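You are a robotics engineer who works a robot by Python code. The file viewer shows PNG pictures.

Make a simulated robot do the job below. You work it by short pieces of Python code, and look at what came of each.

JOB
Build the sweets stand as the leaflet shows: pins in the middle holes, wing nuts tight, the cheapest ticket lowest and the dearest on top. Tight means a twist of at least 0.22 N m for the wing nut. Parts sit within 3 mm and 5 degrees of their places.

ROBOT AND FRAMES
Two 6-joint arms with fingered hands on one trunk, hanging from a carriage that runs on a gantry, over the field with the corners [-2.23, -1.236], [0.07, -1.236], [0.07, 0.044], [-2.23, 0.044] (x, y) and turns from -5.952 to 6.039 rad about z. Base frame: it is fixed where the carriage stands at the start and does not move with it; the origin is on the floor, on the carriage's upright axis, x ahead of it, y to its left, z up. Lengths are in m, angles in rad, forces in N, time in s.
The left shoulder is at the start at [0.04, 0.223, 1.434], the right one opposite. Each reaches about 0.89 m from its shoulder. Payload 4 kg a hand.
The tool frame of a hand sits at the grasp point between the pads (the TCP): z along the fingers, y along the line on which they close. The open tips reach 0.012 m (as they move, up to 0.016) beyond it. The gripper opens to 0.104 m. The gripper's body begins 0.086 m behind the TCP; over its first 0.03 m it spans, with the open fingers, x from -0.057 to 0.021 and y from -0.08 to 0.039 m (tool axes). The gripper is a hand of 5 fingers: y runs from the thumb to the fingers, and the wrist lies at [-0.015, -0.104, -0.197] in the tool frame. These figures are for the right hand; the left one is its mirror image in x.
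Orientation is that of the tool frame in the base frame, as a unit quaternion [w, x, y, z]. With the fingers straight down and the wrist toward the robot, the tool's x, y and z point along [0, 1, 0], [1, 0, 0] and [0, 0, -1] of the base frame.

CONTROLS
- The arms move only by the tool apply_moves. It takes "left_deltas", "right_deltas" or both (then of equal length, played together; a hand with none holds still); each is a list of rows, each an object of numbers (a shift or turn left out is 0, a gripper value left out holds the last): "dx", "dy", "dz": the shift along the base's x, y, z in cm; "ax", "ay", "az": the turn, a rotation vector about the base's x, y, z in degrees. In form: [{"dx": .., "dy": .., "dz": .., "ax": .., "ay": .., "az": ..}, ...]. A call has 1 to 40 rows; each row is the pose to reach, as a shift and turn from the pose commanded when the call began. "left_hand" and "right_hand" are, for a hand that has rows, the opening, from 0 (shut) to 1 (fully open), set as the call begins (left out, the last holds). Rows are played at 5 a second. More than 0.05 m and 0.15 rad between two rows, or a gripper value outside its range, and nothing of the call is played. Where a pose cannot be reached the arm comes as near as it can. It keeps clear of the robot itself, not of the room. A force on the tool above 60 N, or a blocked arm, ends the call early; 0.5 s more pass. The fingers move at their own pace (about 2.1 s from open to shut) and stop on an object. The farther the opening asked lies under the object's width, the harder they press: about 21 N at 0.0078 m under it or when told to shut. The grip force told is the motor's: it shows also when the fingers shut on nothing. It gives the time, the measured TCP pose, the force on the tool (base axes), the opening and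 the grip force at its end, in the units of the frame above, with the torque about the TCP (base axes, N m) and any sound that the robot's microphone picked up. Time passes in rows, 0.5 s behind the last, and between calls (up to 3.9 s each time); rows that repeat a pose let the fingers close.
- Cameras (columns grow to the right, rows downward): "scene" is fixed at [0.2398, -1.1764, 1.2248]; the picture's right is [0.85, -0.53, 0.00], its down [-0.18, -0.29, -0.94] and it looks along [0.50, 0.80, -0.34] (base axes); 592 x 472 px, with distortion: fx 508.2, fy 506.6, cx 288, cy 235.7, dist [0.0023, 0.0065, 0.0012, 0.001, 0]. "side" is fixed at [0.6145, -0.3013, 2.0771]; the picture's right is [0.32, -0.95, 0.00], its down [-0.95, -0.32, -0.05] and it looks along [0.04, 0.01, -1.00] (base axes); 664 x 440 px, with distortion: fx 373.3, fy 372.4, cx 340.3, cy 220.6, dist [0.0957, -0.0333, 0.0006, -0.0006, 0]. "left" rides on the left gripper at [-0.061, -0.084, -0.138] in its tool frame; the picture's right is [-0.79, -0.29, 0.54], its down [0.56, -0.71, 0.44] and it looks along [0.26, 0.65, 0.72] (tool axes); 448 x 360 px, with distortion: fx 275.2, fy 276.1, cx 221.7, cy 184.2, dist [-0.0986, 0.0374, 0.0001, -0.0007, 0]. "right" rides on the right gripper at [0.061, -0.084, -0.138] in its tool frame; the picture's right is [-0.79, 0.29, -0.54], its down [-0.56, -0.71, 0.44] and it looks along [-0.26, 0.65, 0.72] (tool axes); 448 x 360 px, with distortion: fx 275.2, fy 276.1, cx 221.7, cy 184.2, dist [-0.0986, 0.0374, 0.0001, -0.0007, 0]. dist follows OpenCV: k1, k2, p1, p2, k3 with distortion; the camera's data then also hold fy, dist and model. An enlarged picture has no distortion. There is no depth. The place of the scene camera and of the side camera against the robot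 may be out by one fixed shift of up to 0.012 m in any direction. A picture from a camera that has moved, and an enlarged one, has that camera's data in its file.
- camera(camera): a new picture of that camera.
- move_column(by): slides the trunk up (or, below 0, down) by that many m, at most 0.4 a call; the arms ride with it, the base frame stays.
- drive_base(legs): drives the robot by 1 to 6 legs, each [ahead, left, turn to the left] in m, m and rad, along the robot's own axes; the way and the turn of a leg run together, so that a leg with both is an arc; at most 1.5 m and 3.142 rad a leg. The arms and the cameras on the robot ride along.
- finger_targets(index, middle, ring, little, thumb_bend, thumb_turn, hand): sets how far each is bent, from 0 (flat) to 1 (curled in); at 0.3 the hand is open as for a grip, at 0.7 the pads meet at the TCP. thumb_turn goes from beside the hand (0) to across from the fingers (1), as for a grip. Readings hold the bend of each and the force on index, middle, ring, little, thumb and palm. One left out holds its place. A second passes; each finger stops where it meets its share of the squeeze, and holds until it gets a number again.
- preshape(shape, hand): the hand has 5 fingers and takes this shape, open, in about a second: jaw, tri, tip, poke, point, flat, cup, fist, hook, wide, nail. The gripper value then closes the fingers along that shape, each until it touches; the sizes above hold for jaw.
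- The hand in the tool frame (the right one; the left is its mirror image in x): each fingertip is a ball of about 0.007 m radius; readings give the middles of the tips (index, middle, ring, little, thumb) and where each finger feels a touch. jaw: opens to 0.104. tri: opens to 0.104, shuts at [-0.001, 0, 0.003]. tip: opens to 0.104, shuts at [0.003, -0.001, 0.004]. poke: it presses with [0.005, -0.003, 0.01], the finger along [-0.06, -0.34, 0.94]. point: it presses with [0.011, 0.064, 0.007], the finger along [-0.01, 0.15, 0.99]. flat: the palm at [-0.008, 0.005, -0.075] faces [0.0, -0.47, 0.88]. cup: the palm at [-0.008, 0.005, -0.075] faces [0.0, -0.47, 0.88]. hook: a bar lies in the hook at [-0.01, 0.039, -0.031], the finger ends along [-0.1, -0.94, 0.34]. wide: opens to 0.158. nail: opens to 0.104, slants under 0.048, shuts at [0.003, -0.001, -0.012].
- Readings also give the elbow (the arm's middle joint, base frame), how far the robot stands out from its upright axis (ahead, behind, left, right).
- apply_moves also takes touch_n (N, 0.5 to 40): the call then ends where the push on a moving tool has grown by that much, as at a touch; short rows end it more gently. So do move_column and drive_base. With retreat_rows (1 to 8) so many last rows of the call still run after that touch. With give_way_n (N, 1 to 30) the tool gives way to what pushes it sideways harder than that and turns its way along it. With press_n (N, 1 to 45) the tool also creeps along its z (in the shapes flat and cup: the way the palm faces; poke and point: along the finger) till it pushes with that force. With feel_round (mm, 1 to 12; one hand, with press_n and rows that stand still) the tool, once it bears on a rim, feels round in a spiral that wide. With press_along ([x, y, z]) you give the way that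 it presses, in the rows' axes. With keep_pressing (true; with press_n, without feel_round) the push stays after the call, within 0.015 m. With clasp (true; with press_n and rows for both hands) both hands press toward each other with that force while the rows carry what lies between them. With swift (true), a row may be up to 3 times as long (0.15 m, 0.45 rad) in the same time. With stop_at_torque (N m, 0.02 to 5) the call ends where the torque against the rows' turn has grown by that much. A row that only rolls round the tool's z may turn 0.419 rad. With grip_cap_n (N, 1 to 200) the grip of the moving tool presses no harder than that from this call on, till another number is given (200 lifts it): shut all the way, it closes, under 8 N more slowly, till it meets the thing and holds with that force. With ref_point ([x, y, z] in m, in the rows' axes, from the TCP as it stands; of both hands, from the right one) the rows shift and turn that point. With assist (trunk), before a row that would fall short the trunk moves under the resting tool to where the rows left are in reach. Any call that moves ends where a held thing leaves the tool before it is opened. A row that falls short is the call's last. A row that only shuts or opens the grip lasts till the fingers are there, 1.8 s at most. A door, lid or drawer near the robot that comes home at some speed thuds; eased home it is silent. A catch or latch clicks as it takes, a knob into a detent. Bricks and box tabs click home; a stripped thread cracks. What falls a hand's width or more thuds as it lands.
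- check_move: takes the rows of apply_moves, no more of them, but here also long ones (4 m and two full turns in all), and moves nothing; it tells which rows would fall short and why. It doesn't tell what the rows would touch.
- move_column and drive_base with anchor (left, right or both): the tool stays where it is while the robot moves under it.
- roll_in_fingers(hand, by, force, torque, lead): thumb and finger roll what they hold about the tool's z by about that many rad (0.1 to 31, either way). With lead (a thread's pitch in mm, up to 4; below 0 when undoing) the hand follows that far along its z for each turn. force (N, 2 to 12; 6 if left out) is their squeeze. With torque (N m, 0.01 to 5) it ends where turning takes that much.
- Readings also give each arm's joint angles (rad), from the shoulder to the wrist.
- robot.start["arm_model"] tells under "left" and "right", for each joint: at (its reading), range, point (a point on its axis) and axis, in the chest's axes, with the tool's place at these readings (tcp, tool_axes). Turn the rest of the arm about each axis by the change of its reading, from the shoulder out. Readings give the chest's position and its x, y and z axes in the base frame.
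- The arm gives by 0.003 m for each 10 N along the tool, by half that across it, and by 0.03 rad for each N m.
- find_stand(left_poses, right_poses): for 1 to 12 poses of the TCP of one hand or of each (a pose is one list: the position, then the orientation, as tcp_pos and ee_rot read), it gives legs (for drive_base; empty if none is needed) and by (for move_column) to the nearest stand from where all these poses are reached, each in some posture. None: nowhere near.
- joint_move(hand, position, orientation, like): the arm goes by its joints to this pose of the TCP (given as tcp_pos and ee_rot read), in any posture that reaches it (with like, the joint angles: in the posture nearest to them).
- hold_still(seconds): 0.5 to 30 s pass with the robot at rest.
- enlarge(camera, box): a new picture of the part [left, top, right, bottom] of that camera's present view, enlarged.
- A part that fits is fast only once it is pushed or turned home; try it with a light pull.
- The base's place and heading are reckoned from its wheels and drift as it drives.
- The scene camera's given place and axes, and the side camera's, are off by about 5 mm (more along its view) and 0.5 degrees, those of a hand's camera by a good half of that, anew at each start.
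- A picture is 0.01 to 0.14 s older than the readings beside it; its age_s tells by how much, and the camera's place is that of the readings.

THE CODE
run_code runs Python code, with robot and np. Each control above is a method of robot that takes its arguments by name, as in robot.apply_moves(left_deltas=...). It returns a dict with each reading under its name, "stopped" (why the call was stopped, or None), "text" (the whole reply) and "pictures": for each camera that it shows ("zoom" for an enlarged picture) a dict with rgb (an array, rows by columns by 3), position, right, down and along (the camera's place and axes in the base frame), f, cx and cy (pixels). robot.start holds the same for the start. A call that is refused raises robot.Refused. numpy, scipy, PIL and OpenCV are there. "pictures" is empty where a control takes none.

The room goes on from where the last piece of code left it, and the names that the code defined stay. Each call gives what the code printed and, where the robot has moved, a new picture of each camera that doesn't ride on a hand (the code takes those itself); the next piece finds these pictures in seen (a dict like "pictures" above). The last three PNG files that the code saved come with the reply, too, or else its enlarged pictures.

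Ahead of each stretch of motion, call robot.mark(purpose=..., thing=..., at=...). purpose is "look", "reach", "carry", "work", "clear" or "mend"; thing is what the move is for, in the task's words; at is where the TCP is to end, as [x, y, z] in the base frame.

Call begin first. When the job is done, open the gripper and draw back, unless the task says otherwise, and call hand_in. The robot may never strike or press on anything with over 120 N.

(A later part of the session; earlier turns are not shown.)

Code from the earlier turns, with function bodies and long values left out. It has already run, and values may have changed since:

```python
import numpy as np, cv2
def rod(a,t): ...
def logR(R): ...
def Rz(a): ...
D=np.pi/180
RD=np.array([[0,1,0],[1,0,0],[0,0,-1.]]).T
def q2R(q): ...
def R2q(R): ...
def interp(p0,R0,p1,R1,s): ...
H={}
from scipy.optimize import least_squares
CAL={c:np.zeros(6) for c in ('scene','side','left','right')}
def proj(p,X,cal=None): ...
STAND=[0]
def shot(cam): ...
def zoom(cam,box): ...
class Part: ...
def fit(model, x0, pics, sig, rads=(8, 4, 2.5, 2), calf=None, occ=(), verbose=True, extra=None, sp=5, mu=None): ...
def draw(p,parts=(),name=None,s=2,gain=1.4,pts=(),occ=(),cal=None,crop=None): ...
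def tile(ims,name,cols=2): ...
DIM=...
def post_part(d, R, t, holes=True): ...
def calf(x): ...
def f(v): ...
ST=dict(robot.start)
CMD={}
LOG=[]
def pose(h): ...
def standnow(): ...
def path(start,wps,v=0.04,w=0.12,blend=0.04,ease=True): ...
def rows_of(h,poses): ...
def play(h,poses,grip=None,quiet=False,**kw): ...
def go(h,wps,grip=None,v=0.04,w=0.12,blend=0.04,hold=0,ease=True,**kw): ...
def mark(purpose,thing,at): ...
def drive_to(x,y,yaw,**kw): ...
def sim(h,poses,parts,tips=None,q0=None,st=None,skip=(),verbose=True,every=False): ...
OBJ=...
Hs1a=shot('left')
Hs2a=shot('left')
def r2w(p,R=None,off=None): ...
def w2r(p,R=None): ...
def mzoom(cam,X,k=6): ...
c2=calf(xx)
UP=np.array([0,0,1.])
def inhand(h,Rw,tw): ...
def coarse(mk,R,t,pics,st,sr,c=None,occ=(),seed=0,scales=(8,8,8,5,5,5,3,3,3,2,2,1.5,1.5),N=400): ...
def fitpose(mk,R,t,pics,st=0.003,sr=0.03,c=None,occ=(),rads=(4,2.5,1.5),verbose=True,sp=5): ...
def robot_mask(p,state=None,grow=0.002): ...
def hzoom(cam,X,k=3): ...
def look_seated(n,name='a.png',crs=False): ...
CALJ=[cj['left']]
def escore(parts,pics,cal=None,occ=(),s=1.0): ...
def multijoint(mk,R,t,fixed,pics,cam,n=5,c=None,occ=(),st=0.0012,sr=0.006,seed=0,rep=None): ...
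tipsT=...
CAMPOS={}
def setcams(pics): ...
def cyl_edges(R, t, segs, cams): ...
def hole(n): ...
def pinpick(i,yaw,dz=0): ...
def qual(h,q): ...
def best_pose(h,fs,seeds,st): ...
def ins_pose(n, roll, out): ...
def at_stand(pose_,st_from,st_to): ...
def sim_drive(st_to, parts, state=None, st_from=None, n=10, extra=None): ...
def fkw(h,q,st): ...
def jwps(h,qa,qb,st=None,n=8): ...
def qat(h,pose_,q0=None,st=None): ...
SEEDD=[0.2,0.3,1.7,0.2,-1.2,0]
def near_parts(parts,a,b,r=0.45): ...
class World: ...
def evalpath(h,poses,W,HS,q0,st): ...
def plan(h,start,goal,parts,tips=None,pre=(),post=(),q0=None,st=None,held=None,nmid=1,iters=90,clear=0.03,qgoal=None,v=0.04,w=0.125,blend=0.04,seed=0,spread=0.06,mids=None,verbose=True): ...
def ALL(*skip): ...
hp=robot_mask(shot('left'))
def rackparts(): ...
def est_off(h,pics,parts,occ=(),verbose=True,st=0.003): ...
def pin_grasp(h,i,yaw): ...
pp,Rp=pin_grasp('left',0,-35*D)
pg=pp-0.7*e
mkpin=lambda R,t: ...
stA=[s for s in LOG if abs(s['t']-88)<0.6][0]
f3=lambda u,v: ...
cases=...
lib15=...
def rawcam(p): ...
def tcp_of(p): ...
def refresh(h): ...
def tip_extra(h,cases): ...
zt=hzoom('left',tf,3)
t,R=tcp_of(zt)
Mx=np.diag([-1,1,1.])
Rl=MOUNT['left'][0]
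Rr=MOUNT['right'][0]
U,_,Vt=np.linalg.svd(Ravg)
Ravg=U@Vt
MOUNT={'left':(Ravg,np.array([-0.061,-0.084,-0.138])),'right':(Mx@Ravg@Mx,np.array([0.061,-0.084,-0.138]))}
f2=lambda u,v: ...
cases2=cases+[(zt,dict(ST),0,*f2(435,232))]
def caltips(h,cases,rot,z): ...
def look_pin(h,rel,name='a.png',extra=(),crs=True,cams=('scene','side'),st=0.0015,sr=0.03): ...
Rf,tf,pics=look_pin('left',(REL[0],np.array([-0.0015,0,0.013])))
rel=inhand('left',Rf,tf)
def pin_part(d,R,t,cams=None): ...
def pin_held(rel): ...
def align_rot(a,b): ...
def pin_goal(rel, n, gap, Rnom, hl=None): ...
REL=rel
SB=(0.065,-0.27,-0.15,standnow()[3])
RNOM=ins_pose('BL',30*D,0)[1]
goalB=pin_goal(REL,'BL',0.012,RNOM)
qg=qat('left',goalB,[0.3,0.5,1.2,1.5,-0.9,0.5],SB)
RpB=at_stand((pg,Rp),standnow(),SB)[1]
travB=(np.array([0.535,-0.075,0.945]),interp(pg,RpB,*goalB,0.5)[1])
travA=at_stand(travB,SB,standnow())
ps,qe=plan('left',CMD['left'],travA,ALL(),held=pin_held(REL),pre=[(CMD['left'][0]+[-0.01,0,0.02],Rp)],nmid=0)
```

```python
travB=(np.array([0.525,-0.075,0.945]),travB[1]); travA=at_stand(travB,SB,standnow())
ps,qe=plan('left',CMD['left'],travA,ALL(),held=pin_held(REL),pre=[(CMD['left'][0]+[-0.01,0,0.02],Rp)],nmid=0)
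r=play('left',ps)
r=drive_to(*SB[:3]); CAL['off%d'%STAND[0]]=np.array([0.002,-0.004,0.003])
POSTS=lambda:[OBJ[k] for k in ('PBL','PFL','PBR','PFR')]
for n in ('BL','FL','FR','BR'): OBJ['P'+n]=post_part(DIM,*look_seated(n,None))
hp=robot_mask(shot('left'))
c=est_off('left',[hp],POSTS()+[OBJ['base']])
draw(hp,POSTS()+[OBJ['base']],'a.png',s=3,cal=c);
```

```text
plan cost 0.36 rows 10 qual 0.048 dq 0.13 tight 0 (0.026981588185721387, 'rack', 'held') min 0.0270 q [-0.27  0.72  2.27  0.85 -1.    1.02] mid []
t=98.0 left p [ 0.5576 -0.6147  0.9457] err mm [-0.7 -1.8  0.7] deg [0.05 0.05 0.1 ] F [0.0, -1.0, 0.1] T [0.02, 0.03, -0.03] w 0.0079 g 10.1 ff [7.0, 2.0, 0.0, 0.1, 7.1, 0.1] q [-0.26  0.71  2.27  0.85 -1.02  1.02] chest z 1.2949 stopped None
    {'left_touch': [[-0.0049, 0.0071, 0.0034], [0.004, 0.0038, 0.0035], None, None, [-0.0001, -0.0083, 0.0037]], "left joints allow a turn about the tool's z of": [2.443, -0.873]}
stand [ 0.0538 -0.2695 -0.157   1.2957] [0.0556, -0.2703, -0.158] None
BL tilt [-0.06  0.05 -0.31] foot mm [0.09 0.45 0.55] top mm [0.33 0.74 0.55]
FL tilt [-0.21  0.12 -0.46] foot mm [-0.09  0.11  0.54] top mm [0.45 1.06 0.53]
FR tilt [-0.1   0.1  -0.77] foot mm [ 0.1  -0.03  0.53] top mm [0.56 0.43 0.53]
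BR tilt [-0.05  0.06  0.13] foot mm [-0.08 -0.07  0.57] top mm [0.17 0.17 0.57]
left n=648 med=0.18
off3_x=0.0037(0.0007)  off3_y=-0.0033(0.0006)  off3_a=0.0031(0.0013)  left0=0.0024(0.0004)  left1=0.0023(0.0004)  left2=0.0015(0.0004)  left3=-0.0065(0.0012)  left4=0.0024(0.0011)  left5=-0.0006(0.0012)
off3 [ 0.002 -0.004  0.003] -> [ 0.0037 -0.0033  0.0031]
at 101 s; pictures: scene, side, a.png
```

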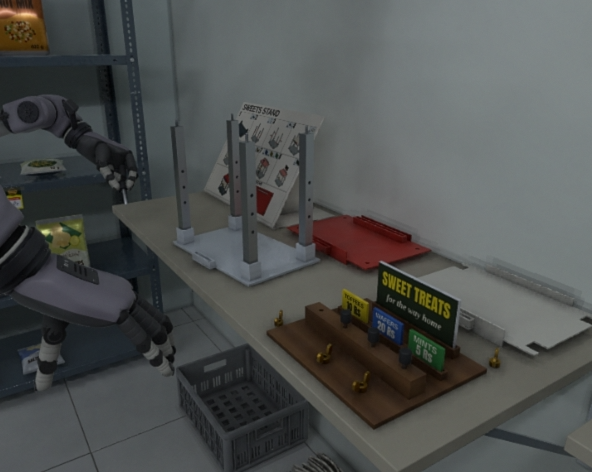

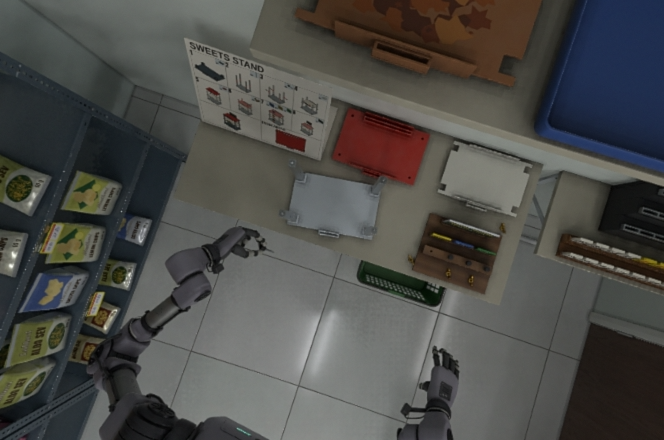

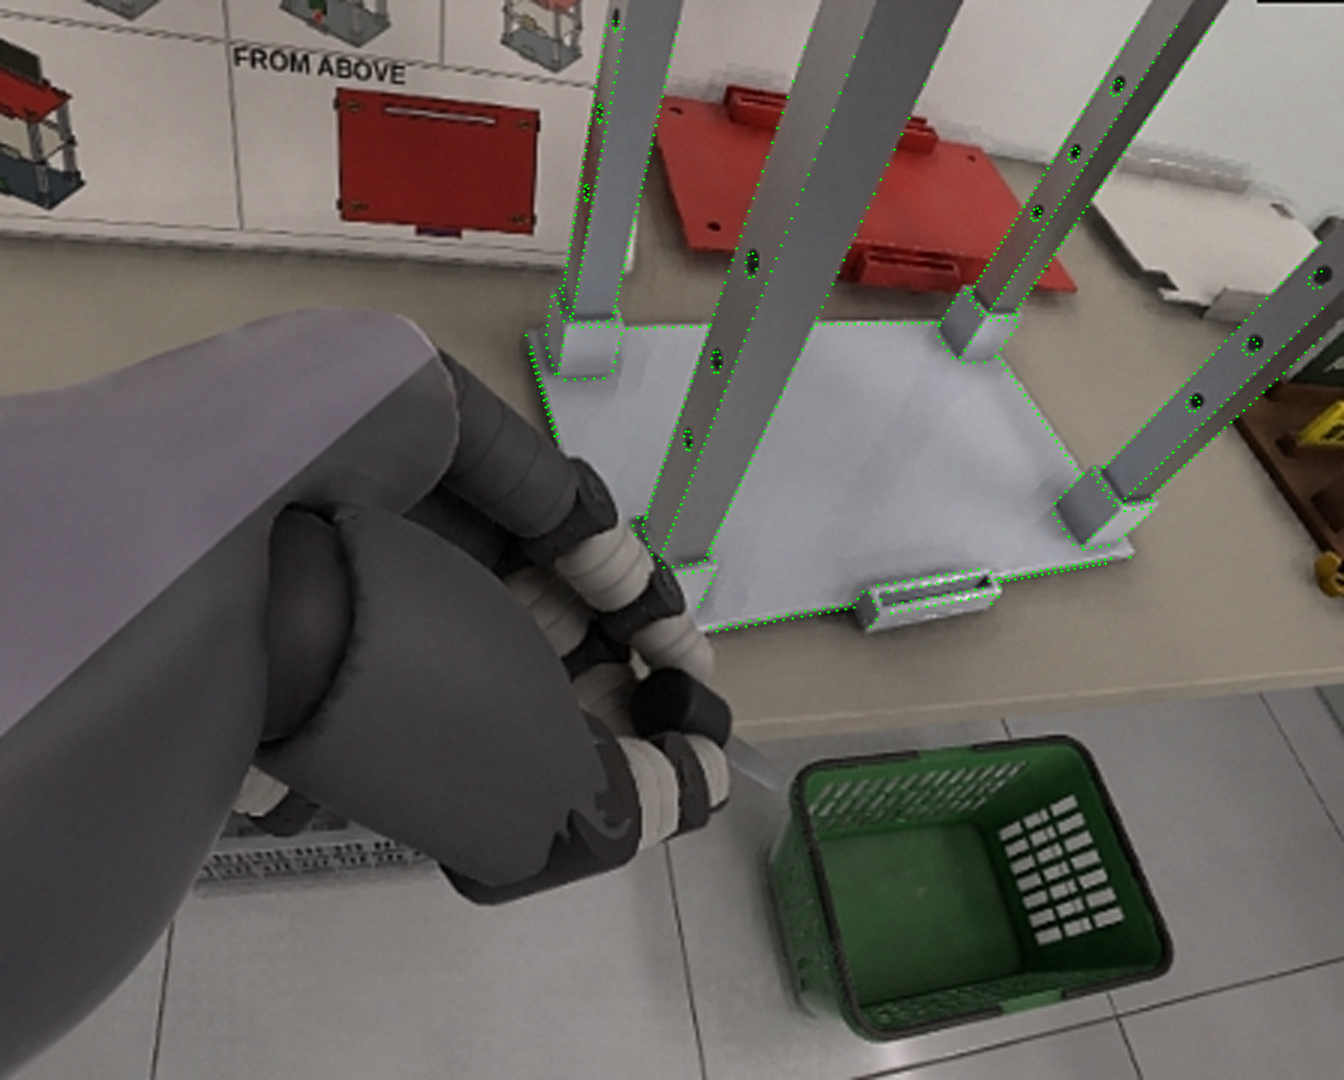

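```python
def hole(n):
    P=OBJ['P'+n]; s=1 if n[1]=='L' else -1; u=P.R[:,1]*s
    return P.t+P.R[:,2]*0.13+u*0.01,u
Rf,tf,pics=look_pin('left',REL,name='b.png'); REL=inhand('left',Rf,tf); print(REL[1],REL[0][:,2])
goalB=pin_goal(REL,'BL',0.008,RNOM)
ps2,qe2=plan('left',CMD['left'],goalB,ALL(),held=pin_held(REL),nmid=1,post=[pin_goal(REL,'BL',0.035,RNOM)],qgoal=qg,v=0.035)
mark('carry','pin',pin_goal(REL,'BL',-DIM['sL'],RNOM)[0])
r=play('left',ps2)
def rep_pin(n):
    c,u=hole(n); Rb=OBJ['P'+n].R
    def f(R,t):
        tip=t-R[:,2]*DIM['sL']; e=Rb.T@(tip-c)*1000; a=Rb.T@R[:,2]
        return 'tip mm',e.round(2),'axis deg x,z',(np.array([a[0],a[2]])/D).round(2)
    return f
def meas_pin(h,n,rel,name='a.png',n_=3):
    p,R=r2w(*CMD[h]); Rw,tw=R@rel[0],p+R@rel[1]; c,u=hole(n)
    CAMPOS.clear()
    pics=[mzoom('scene',c+u*0.02,6),mzoom('side',c+u*0.02,6),hzoom(h,c+u*0.015,3),robot_mask(shot(h))]; setcams(pics)
    for q in pics: q['sph'][:,3]-=0.0015
    fixed=[OBJ['P'+k] for k in ('BL','FL','BR','FR')]+[OBJ['base']]; occ=[v for k,v in OBJ.items() if k[0]!='P' and k!='base']
    Rj,tj,cj=multijoint(mkpin,Rw,tw,fixed,pics,h,n=n_,c=tw+0.008*Rw[:,2],occ=occ,st=0.0015,sr=0.025,rep=rep_pin(n))
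    ims=[draw(q,[mkpin(Rj,tj)]+fixed,s=2,gain=1.8,occ=occ,cal=cj) for q in pics[:3]]
    cr=[]
    for q,im in zip(pics,ims):
        u_,v_=(proj(q,c+u*0.02,cj)*2).astype(int); l=int(np.clip(u_-300,0,im.shape[1]-600)); t_=int(np.clip(v_-260,0,im.shape[0]-520)); cr.append(im[t_:t_+520,l:l+600])
    tile(cr,name,3)
    return Rj,tj
Rj,tj=meas_pin('left','BL',REL)
```

```text
[-0.0027 -0.0013  0.0122] [-0.0101  0.0632 -0.9979]
plan cost 0.50 rows 10 qual 0.058 dq 0.18 tight 4 (0.0300327810019355, 'PFL', 'held') min 0.0117 q [ 0.47  0.48  1.13  1.53 -0.92  0.78] mid [array([ 0.553, -0.064,  0.941])]
t=103.1 left p [ 0.7616 -0.0444  0.9335] err mm [ 1.  -1.1 -0.9] deg [ 0.01 -0.09  0.04] F [0.1, 0.1, 0.2] T [0.03, -0.04, 0.01] w 0.0061 g 10.2 ff [7.7, 2.4, 0.1, 0.1, 7.8, 0.0] q [ 0.47  0.48  1.14  1.52 -0.92  0.78] chest z 1.2957 stopped None
    {'left_touch': [[-0.0048, 0.0071, 0.004], [0.0052, 0.0026, 0.0037], None, None, [0.0005, -0.0074, 0.0033]], "left joints allow a turn about the tool's z of": [0.698, -1.047]}
1120.8 ('tip mm', array([ 0.69,  6.24, -1.9 ]), 'axis deg x,z', array([-0.7 ,  0.02]))
1120.5 ('tip mm', array([ 0.69,  6.25, -1.89]), 'axis deg x,z', array([-0.7 ,  0.01]))
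1120.8 ('tip mm', array([ 0.69,  6.24, -1.89]), 'axis deg x,z', array([-0.69,  0.02]))
at 103 s; pictures: scene, side, b.png, a.png
```

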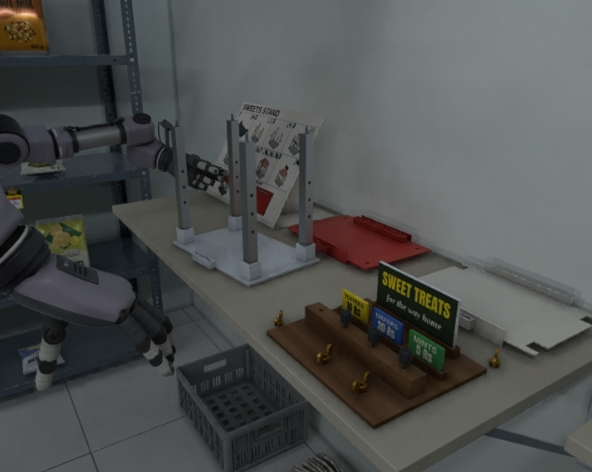

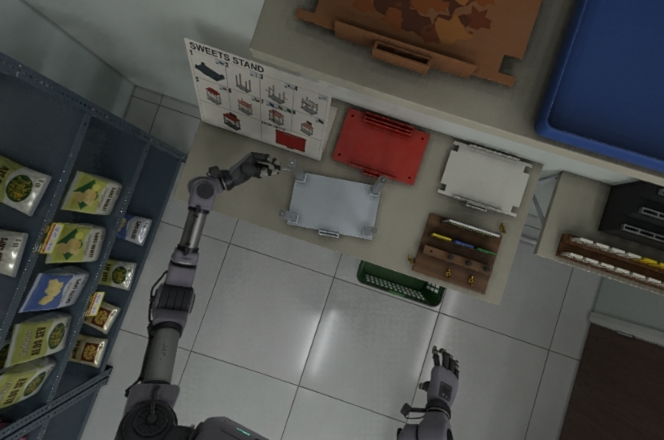

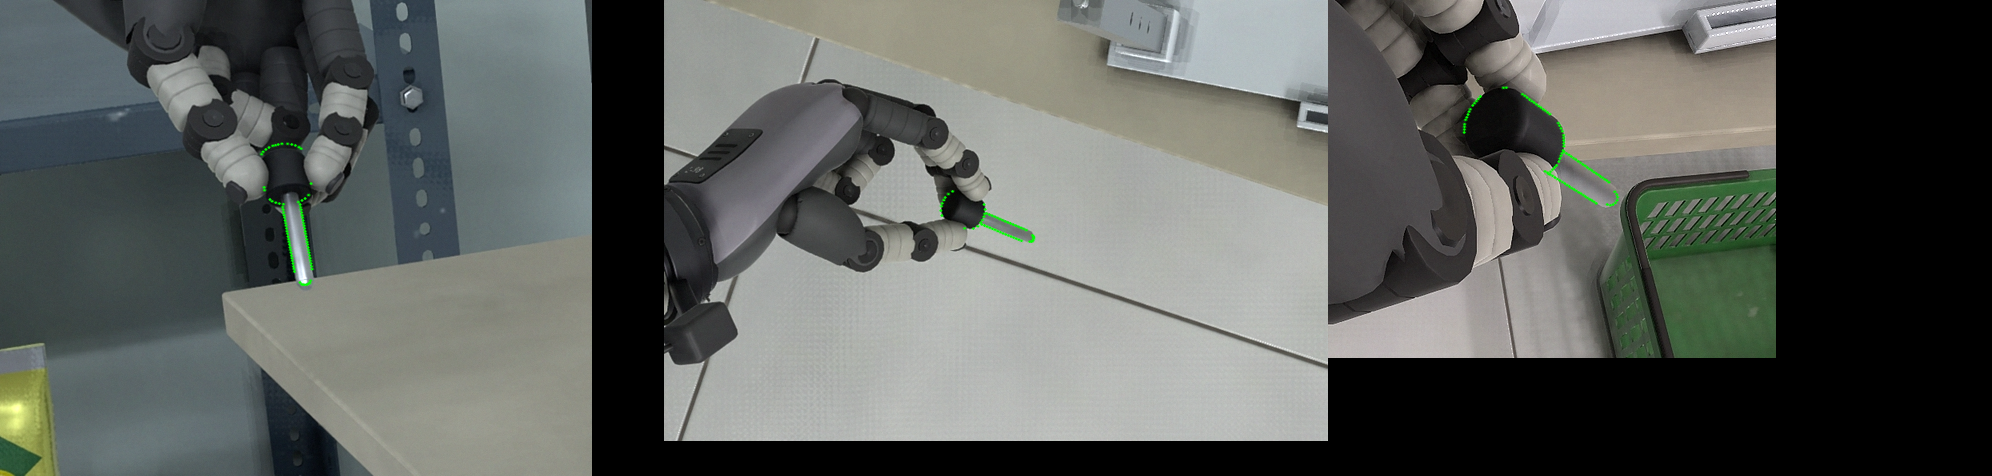

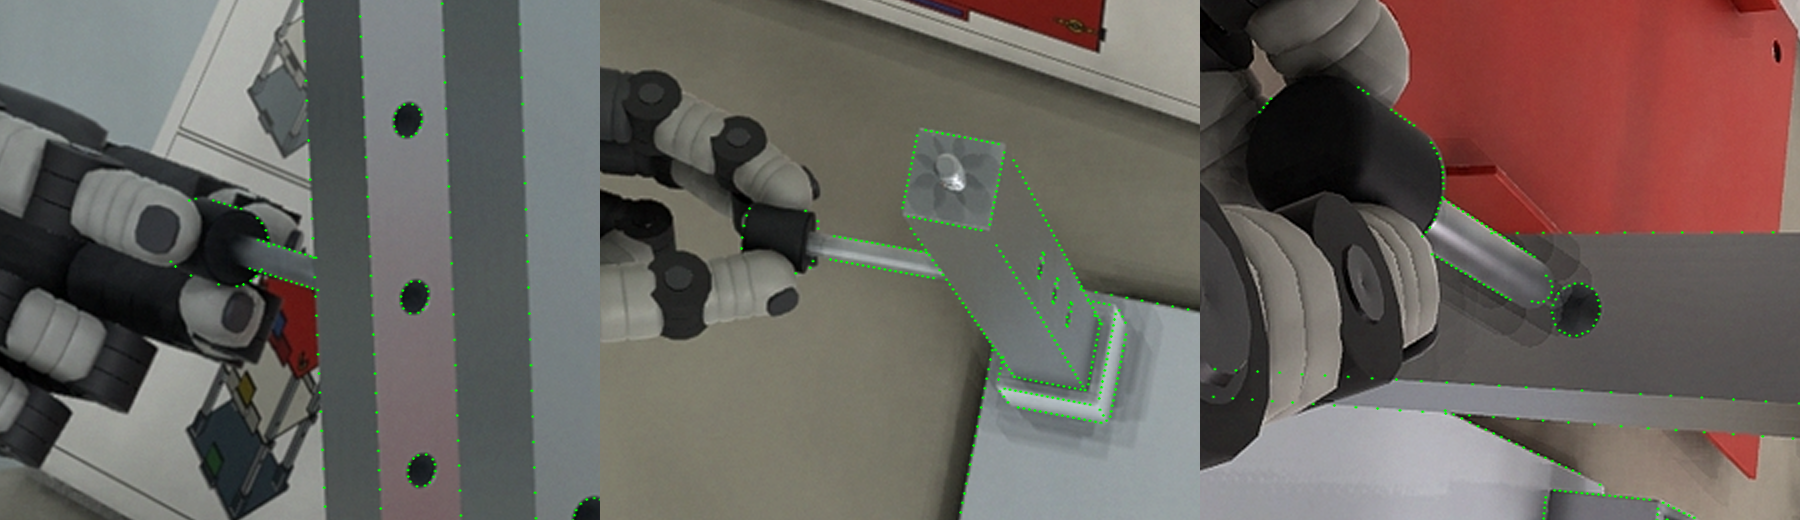

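```python
def insert_pin(h,n,Rj,tj,extra=0.001,touch=3):
    rel=inhand(h,Rj,tj); Rn=r2w(*CMD[h])[1]; c,u=hole(n); gap=(tj-Rj[:,2]*DIM['sL']-c)@u
    gs=[max(0.003,gap-0.002),0.001,-0.002,-0.005]+list(np.linspace(-0.005,-DIM['sL']+0.003,7)[1:])+[-DIM['sL']+0.0005,-DIM['sL']-extra]
    ps=[pin_goal(rel,n,g,Rn) for g in gs]; mark('work','pin',ps[-1][0])
    p0=CMD[h][0].copy(); r=play(h,ps,touch_n=touch)
    print('went mm',(p0-pose(h)[0])@u*1000,'of',(gap+DIM['sL'])*1000)
    return rel
def check_pin(h,n,name='a.png'):
    c,u=hole(n); CAMPOS.clear()
    pics=[mzoom('scene',c,6),mzoom('side',c,6),hzoom(h,c,3)]; setcams(pics)
    P=pin_part(DIM,align_rot(UP,u),c); cr=[]
    for q in pics:
        im=draw(q,[P] if q['cam']!=h else [],s=2,gain=1.8,occ=POSTS()); u_,v_=(proj(q,c)*2).astype(int); l=int(np.clip(u_-300,0,im.shape[1]-600)); t_=int(np.clip(v_-260,0,im.shape[0]-520)); cr.append(im[t_:t_+520,l:l+600])
    tile(cr,name,3)
REL=insert_pin('left','BL',Rj,tj)
check_pin('left','BL')
```

```text
t=106.7 left p [ 0.7673 -0.088   0.9355] err mm [ 1.2 -0.7 -0.8] deg [ 0.14 -0.22  0.22] F [-0.2, 1.0, 2.1] T [-0.01, 0.0, 0.0] w 0.0053 g 9.3 ff [8.0, 1.7, 0.0, 0.1, 8.7, 0.1] q [ 0.48  0.4   1.18  1.41 -0.9   0.84] chest z 1.2958 stopped None
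    {'left_touch': [[-0.0049, 0.0073, 0.0043], [0.0053, 0.0035, 0.0039], None, None, [-0.0015, -0.0074, 0.0027]], "left joints allow a turn about the tool's z of": [0.698, -1.047]}
went mm 45.2303068027119 of 43.43878593098451
at 107 s; pictures: scene, side, a.png
```

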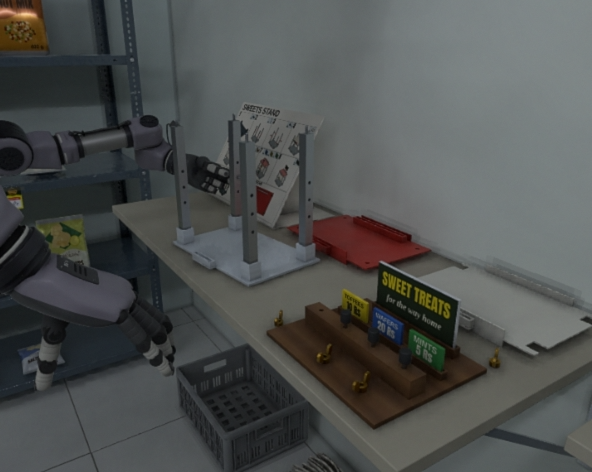

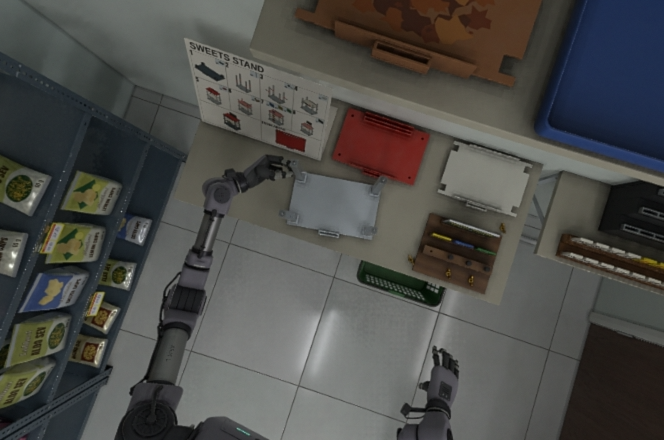

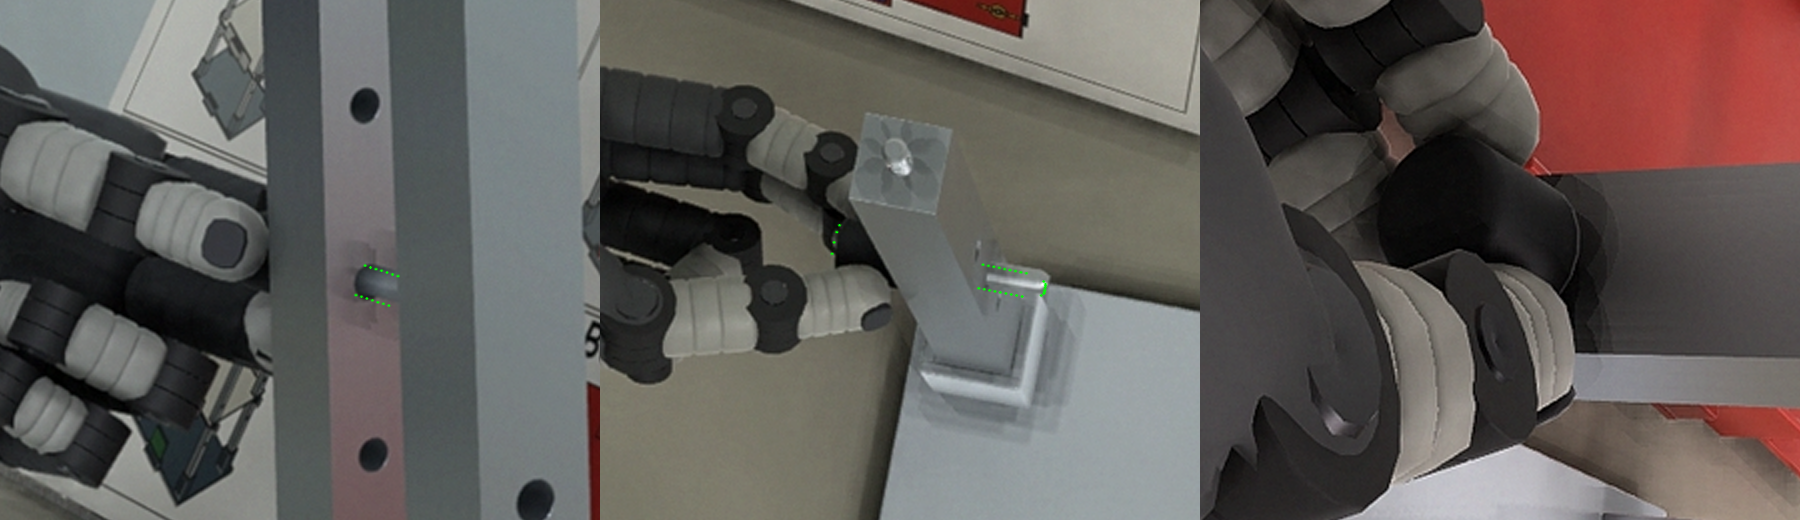

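```python
def placed_pin(n):
    c,u=hole(n); return pin_part(DIM,align_rot(UP,u),c)
def let_go(h,grip,back=0.03,wait=3):
    p0,R0=CMD[h]; p1=p0-R0[:,2]*back
    return [(p0-R0[:,2]*0.0003,R0)]*wait+[(p0-R0[:,2]*0.008,R0),(p0-R0[:,2]*0.018,R0),(p1,R0)],(p1,R0)
OBJ['pinBL']=placed_pin('BL')
SA=(0.065,-0.66,-0.55,standnow()[3]); TRAV_A=(np.array([0.555,-0.65,0.93]),Rz(-35*D)@RD)
trav=at_stand(TRAV_A,SA,standnow()); qb=qat('left',trav,SEEDD); print(trav[0],qb)
rows0,st1=let_go('left',0.33)
ps,qe=plan('left',st1,trav,ALL(),tipsT,qgoal=qb,nmid=2,iters=130)
sim_drive(SA,ALL(),{'left':(qe,tipsT)})
print(robot.check_move(left_deltas=rows_of('left',rows0+ps))['text'])
```

```text
[ 0.5026 -0.0721  0.93  ] [-0.0485  0.0024  2.329   0.0385 -1.6353 -0.0448]
plan cost 0.73 rows 16 qual 0.037 dq 0.15 tight 3 (0.02376551733655191, 'pinBL', 'tip') min 0.0199 q [-0.05  0.    2.33  0.04 -1.64 -0.04] mid [array([ 0.703, -0.063,  0.936]), array([ 0.653, -0.055,  0.931])]
drive left (0.0571, 'PFL', 'finger') ends [ 0.555 -0.65   0.93 ]
drive right (0.2079, 'table', 'tip') ends [ 0.1629 -1.1409  0.9081]
every row is in reach
left fingertips at the last pose, as now bent (base frame): [[0.512, -0.081, 0.926], [0.509, -0.064, 0.926], [0.504, -0.045, 0.996], [0.505, -0.029, 1.0], [0.489, -0.07, 0.927]]
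at 107 s; pictures: scene, side
```

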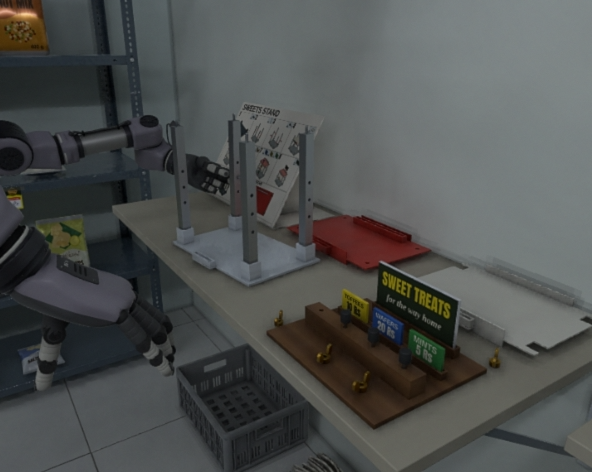

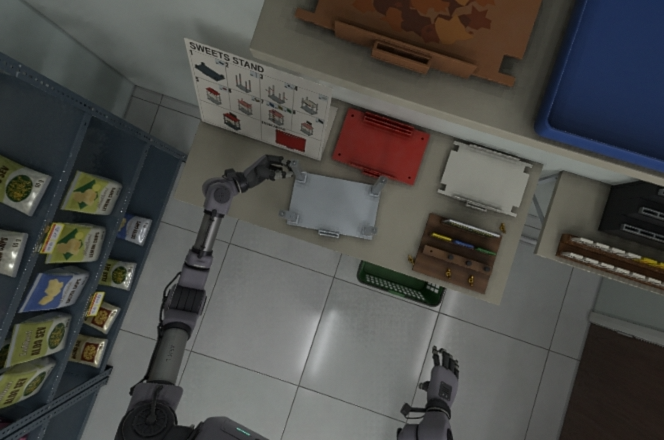

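```python
mark('clear','pin',trav[0])
r=play('left',rows0+ps,grip=0.33)
check_pin('left','BL','c.png')
mark('reach','pin',pinpick(1,0)[0])
r=drive_to(0.065,-0.645,-0.55); CAL['off%d'%STAND[0]]=np.array([0.002,-0.005,0.003])
hz=[robot_mask(zoom('left',b)) for b in ([130,45,290,175],[0,260,125,360])]; CAMPOS.clear()
c=est_off('left',hz,lambda:rackparts()+[OBJ['base'],OBJ['PBR']],[OBJ['rack']])
pp,Rp=pin_grasp('left',1,-35*D)
ps=path(CMD['left'],[(pp+0.045*UP+[-0.015,0,0],Rp),(pp+0.016*UP,Rp)],v=0.035)
o=sim('left',ps,ALL()); assert o['clear'][1]>0.003
r=play('left',ps)
def pre_pin(h,i,name='b.png'):
    t=OBJ['pin%d'%i].t; CAMPOS.clear(); q=hzoom(h,t,3); q['sph'][:,3]-=0.002; setcams([q]); P=pin_part(DIM,np.eye(3),t)
    # where the hand camera sees the pin, at its known height, in the tool frame
    x=fit(lambda x:[pin_part(DIM,np.eye(3),t+[x['x'],x['y'],0])],dict(x=0.,y=0.),[q],dict(x=0.003,y=0.003),rads=(16,10,5,2),occ=[OBJ['rack']],verbose=False)
    tt=t+[x['x'],x['y'],0]; p,R=r2w(*tcp_of(q)); loc=R.T@(tt-p); print('pin in tool frame',loc,'shift',x)
    draw(q,[pin_part(DIM,np.eye(3),tt)],name,s=2,gain=2,occ=[OBJ['rack']],pts=[p+R@np.array(a) for a in ST[h+'_fingertips']])
    return loc
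loc=pre_pin('left',1)
```

```text
t=112.8 left p [ 0.5022 -0.0723  0.9301] err mm [-0.4 -0.2  0.1] deg [ 0.22 -0.27 -0.02] F [0.8, -0.2, 0.9] T [0.02, -0.02, 0.02] w 0.0324 g 0.1 ff [0.1, 0.0, 0.0, 0.0, 0.0, 0.0] q [-0.05  0.    2.34  0.04 -1.64 -0.05] chest z 1.2957 stopped None
    {"left joints allow a turn about the tool's z of": [1.571, -0.175]}
stand [ 0.0576 -0.6326 -0.5476  1.2947] [0.0548, -0.6337, -0.547] None
left n=179 med=0.27  left n=157 med=0.45
off4_x=0.0024(0.0006)  off4_y=-0.0035(0.0007)  off4_a=0.0035(0.0014)  left0=0.0025(0.0004)  left1=0.0020(0.0004)  left2=0.0011(0.0003)  left3=-0.0043(0.0012)  left4=0.0038(0.0010)  left5=-0.0010(0.0009)
off4 [ 0.002 -0.005  0.003] -> [ 0.0024 -0.0035  0.0035]
{'n': 6, 'err': np.float64(0.0), 'margin': np.float64(0.22), 'sigma': np.float64(0.071), 'dq': np.float64(0.13), 'clear': (5, 0.0098, 'pin1', 'tip'), 'q': array([ 0.2 ,  0.11,  1.81,  0.14, -1.37, -0.03])}
t=117.0 left p [ 0.6705 -0.6578  0.8741] err mm [-0.1  0.6  1.6] deg [ 0.15 -0.05  0.13] F [-0.1, -0.7, -0.2] T [0.03, 0.02, 0.04] w 0.0324 g 0.1 ff [0.0, 0.0, 0.0, 0.0, 0.0, 0.1] q [ 0.21  0.11  1.81  0.14 -1.37 -0.03] chest z 1.2947 stopped None
    {"left joints allow a turn about the tool's z of": [1.745, -2.094]}
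pin in tool frame [ 0.0002 -0.002   0.0306] shift {'x': np.float64(-0.000123659991961078), 'y': np.float64(0.0014206111897789543)}
at 117 s; pictures: scene, side, c.png, b.png
```

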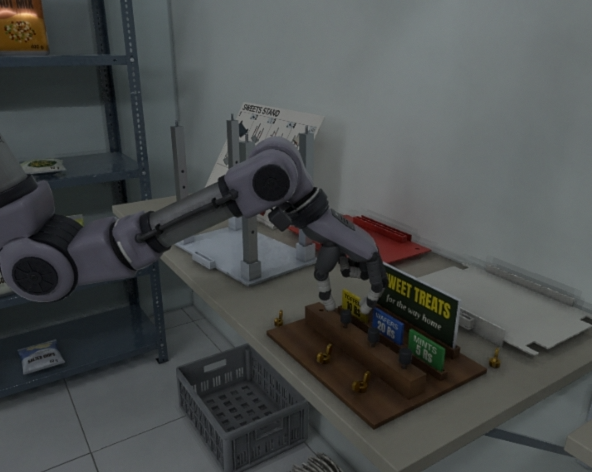

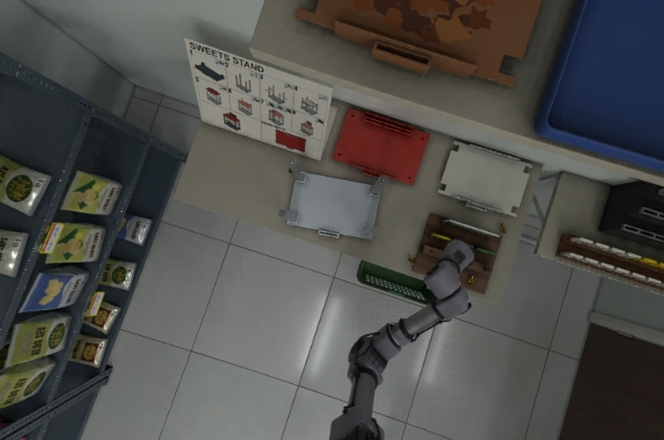

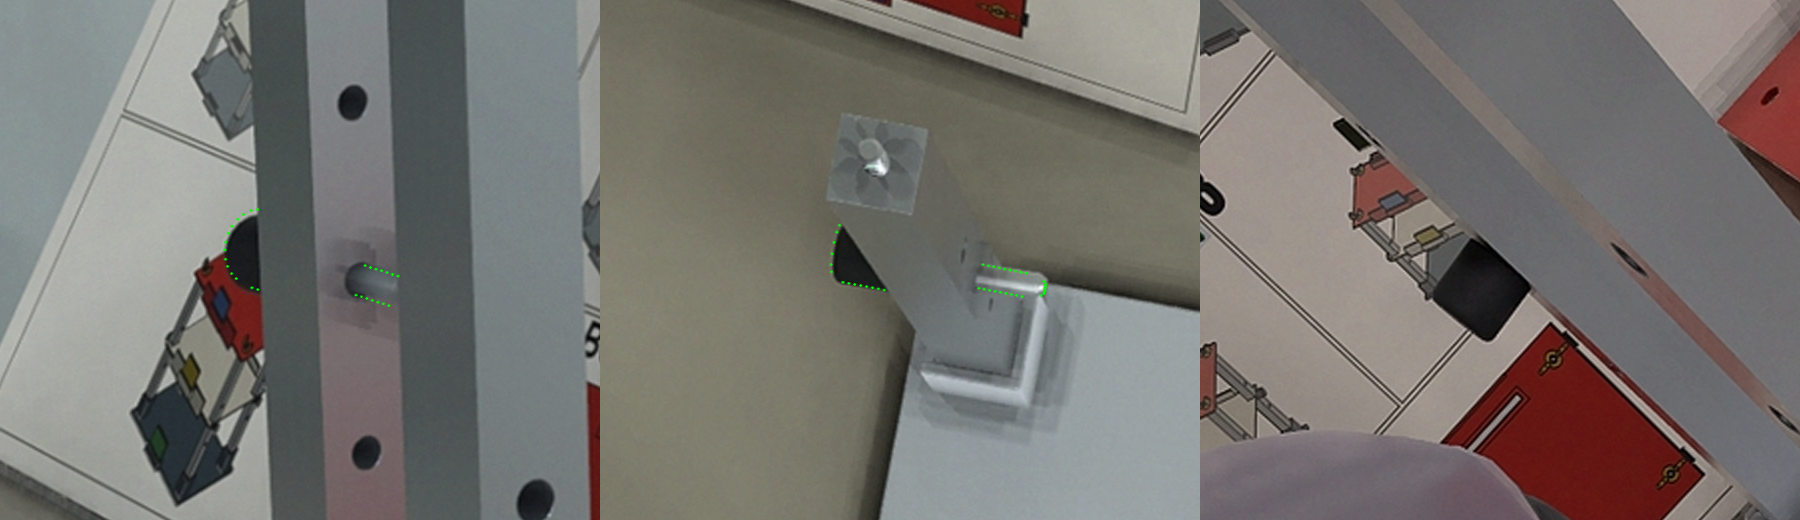

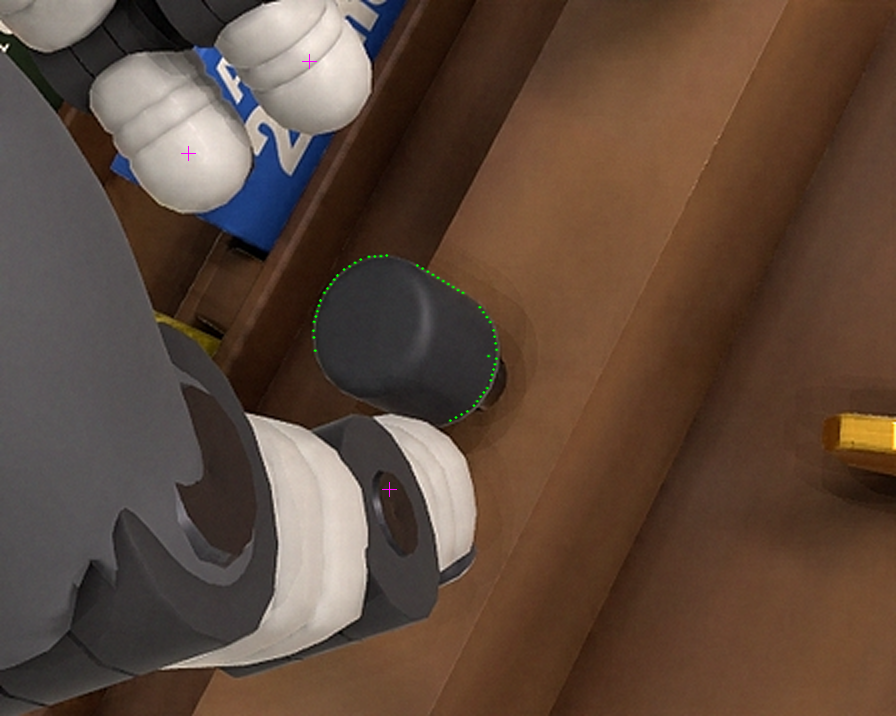

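```python
def take_pin(h,i,loc):
    m=1 if h=='left' else -1; p0,R0=CMD[h]
    d=loc-np.array([m*0.001,-0.001,0.0125]); d[2]=0.5*d[2]+0.5*0.016
    pg=p0+R0@d
    go(h,[(pg,R0)],v=0.01)
    r=play(h,[(pg,R0)]*5,grip=0.0,grip_cap_n=14)
    return pg,R0
pg,Rp=take_pin('left',1,loc)
REL=(REL[0],np.array([-0.001,-0.001,0.0125])); del OBJ['pin1']
SB=(0.065,-0.31,-0.15,standnow()[3])
RNOM=ins_pose('FL',35*D,0)[1]
goalB=pin_goal(REL,'FL',0.012,RNOM); qg=qat('left',goalB,[0.0,0.6,1.7,1.5,-0.8,0.7],SB); print(qg,qual('left',qg))
RpB=at_stand((pg,Rp),standnow(),SB)[1]
travB=(np.array([0.53,-0.075,0.945]),interp(pg,RpB,*goalB,0.55)[1]); travA=at_stand(travB,SB,standnow()); print(travA[0])
lift=path(CMD['left'],[(pg+0.036*UP,Rp)],v=0.014,ease=False)
ps,qe=plan('left',lift[-1],travA,ALL(),held=pin_held(REL),pre=[(pg+[-0.01,0,0.06],Rp)],nmid=0)
sim_drive(SB,ALL(),{'left':(qe,ST['left_fingertips'])},extra={'left':pin_held(REL)})
ps2,qe2=plan('left',travB,goalB,ALL(),held=pin_held(REL),q0=qe,st=SB,nmid=1,post=[pin_goal(REL,'FL',0.03,RNOM)],qgoal=qg)
```

```text
t=118.3 left p [ 0.6694 -0.6583  0.8567] err mm [0.1 0.3 1.2] deg [ 0.05 -0.1   0.13] F [-0.2, 0.7, -0.4] T [0.0, 0.03, -0.02] w 0.0324 g 0.1 ff [0.0, 0.0, 0.0, 0.0, 0.1, 0.0] q [ 0.19  0.1   1.78  0.13 -1.32 -0.04] chest z 1.2947 stopped None
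    {"left joints allow a turn about the tool's z of": [1.745, -2.269]}
t=120.8 left p [ 0.669  -0.6584  0.8566] err mm [-0.3  0.2  1.1] deg [ 0.05 -0.1   0.13] F [-1.2, -0.5, -0.2] T [0.0, 0.02, -0.04] w 0.0042 g 9.7 ff [6.5, 4.4, 0.0, 0.0, 10.1, 0.1] q [ 0.19  0.1   1.78  0.13 -1.32 -0.04] chest z 1.2947 stopped None
    {'left_mean force': [-0.36, -0.23, 0.07], 'left_touch': [[-0.0028, 0.0048, 0.0051], [0.0082, 0.0074, 0.0045], None, None, [0.0012, -0.0065, 0.0034]], 'right_mean force': [0.06, 0.09, 0.19], "left joints allow a turn about the tool's z of": [1.745, -2.269]}
[-0.0905  0.793   1.7356  1.7145 -0.6905  1.0374] 0.0606109796523563
[ 0.5773 -0.5962  0.945 ]
plan cost 0.43 rows 10 qual 0.054 dq 0.18 tight 0 (0.021183040351783314, 'rack', 'held') min 0.0212 q [-0.36  1.01  2.2   1.06 -0.75  1.13] mid []
drive left (0.0266, 'PFL', 'finger') ends [ 0.53  -0.075  0.945]
drive right (0.1953, 'table', 'tip') ends [ 0.3424 -0.7148  0.907 ]
plan cost 0.29 rows 9 qual 0.058 dq 0.12 tight 8 (0.01618238865377365, 'PFL', 'held') min 0.0162 q [-0.09  0.79  1.74  1.72 -0.69  1.04] mid [array([ 0.585, -0.062,  0.94 ])]
at 121 s; pictures: scene, side
```

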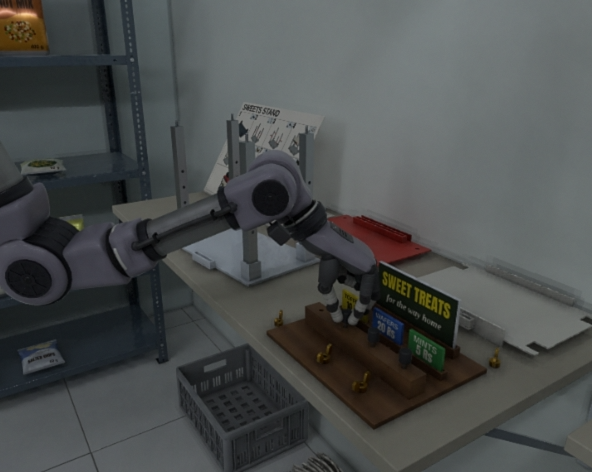

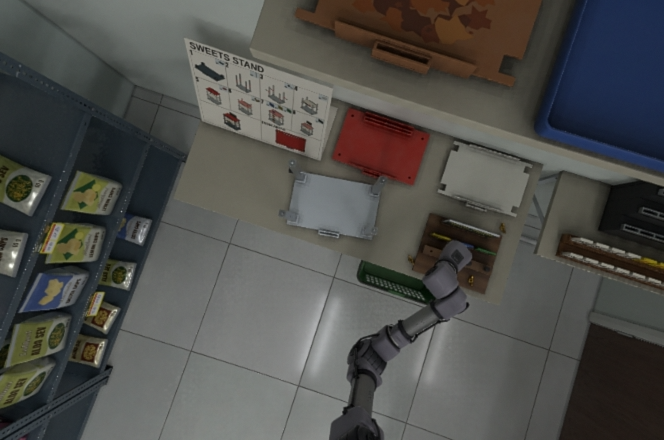

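```python
REL=(REL[0],np.array([0.002,-0.0005,0.0125]))
travB=(np.array([0.52,-0.075,0.945]),travB[1]); travA=at_stand(travB,SB,standnow())
ps,qe=plan('left',lift[-1],travA,ALL(),held=pin_held(REL),pre=[(pg+[-0.01,0,0.06],Rp)],nmid=0)
mark('carry','pin',hole('FL')[0]+[0,0.012,0])
r=play('left',lift+ps)
assert not r['stopped']
r=drive_to(*SB[:3]); CAL['off%d'%STAND[0]]=np.array([0.003,-0.0035,0.003])
for n in ('BL','FL','FR','BR'): OBJ['P'+n]=post_part(DIM,*look_seated(n,None))
hp=robot_mask(shot('left'))
c=est_off('left',[hp],POSTS()+[OBJ['base']])
Rf,tf,pics=look_pin('left',(np.diag([1,-1,-1.]),REL[1]),name='b.png',sr=0.05); REL=inhand('left',Rf,tf); print(REL[1],REL[0][:,2])
```

```text
plan cost 0.44 rows 10 qual 0.047 dq 0.19 tight 0 (0.021164147928960268, 'rack', 'held') min 0.0212 q [-0.42  1.06  2.23  1.03 -0.68  1.18] mid []
t=124.3 left p [ 0.5683 -0.5915  0.9457] err mm [0.2 0.8 0.7] deg [-0.04 -0.05  0.1 ] F [-0.8, -0.1, -0.3] T [-0.01, 0.0, -0.01] w 0.0037 g 10.0 ff [7.1, 6.7, 0.1, 0.0, 9.4, 0.0] q [-0.42  1.06  2.22  1.03 -0.69  1.18] chest z 1.2947 stopped None
    {'left_touch': [[-0.0014, 0.005, 0.0056], [0.0079, 0.0067, 0.004], None, None, [0.0011, -0.0068, 0.0042]], "left joints allow a turn about the tool's z of": [0.349, -1.047]}
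stand [ 0.0576 -0.307  -0.1542  1.2945] [0.0551, -0.3096, -0.159] None
BL tilt [-0.07  0.07 -0.43] foot mm [0.07 0.33 0.54] top mm [0.38 0.66 0.54]
FL tilt [-0.21  0.12 -0.47] foot mm [-0.07  0.14  0.53] top mm [0.47 1.08 0.53]
FR tilt [-0.09  0.09 -0.79] foot mm [0.15 0.03 0.53] top mm [0.55 0.42 0.53]
BR tilt [-0.07  0.08  0.12] foot mm [-0.12 -0.1   0.57] top mm [0.22 0.2  0.57]
left n=658 med=0.19
off5_x=0.0056(0.0007)  off5_y=-0.0054(0.0006)  off5_a=0.0041(0.0013)  left0=0.0023(0.0004)  left1=0.0023(0.0004)  left2=0.0015(0.0004)  left3=-0.0066(0.0011)  left4=0.0022(0.0011)  left5=-0.0016(0.0012)
off5 [ 0.003  -0.0035  0.003 ] -> [ 0.0056 -0.0054  0.0041]
[ 0.0065 -0.0012  0.011 ] [-0.0234  0.0509 -0.9984]
at 127 s; pictures: scene, side, b.png
```

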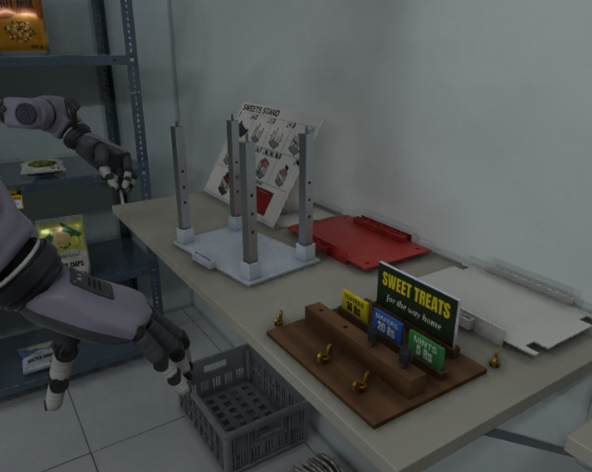

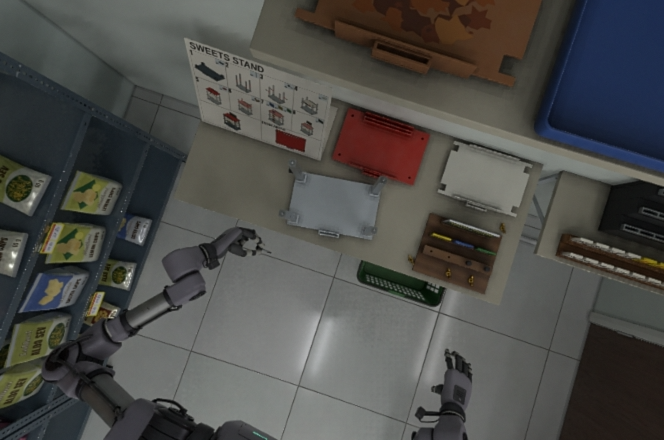

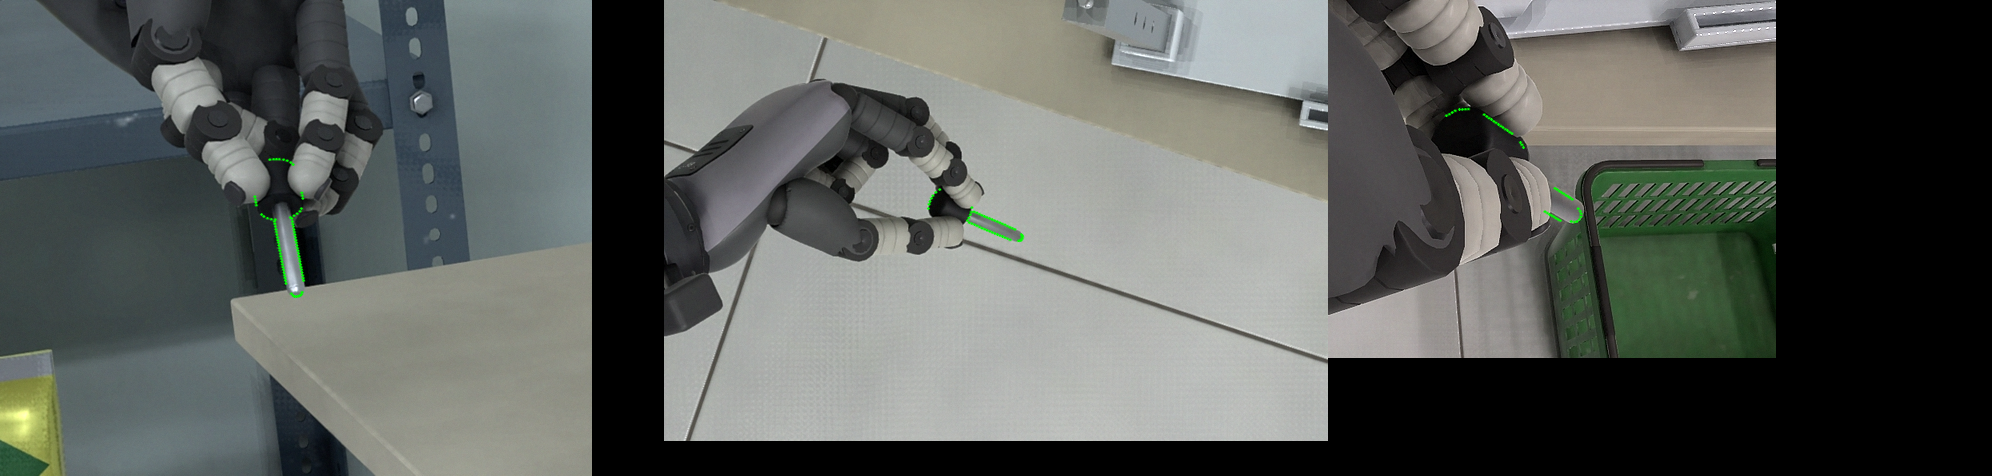

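```python
print(ST['left_touch'],ST['left_fingertips'],ST['left_finger forces'])
goalB=pin_goal(REL,'FL',0.007,RNOM)
ps2,qe2=plan('left',CMD['left'],goalB,ALL(),held=pin_held(REL),nmid=1,post=[pin_goal(REL,'FL',0.028,RNOM)],qgoal=qg,v=0.035)
r=play('left',ps2)
Rj,tj=meas_pin('left','FL',REL)
```

```text
[[-0.0023, 0.0053, 0.005], [0.0077, 0.0077, 0.0033], None, None, [0.0013, -0.0074, 0.0038]] [[-0.0062, 0.008, 0.0053], [0.0094, 0.0108, 0.0044], [0.0269, -0.0053, -0.0666], [0.0429, -0.0066, -0.0707], [-0.0006, -0.0117, 0.003]] [7.1, 6.7, 0.1, 0.1, 9.5, 0.0]
plan cost 0.32 rows 9 qual 0.050 dq 0.12 tight 8 (0.0134808330668633, 'PFL', 'held') min 0.0135 q [-0.07  0.77  1.73  1.69 -0.69  1.07] mid [array([ 0.574, -0.067,  0.945])]
t=129.0 left p [ 0.6268 -0.062   0.941 ] err mm [ 1.1 -1.4 -0.7] deg [-0.02  0.02  0.11] F [-0.1, -0.3, -0.2] T [0.01, -0.02, 0.02] w 0.0037 g 9.7 ff [6.6, 6.8, 0.0, 0.0, 9.6, 0.1] q [-0.06  0.77  1.73  1.68 -0.7   1.07] chest z 1.2945 stopped None
    {'left_touch': [[-0.0016, 0.0049, 0.005], [0.0083, 0.0067, 0.0048], None, None, [0.0007, -0.0074, 0.0025]], "left joints allow a turn about the tool's z of": [1.745, -1.571]}
1705.3 ('tip mm', array([ 1.08,  7.63, -0.94]), 'axis deg x,z', array([0.21, 0.11]))
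1709.1 ('tip mm', array([ 1.07,  7.74, -1.2 ]), 'axis deg x,z', array([0.2, 0.5]))
1708.9 ('tip mm', array([ 1.06,  7.74, -1.18]), 'axis deg x,z', array([0.18, 0.47]))
at 129 s; pictures: scene, side, a.png
```

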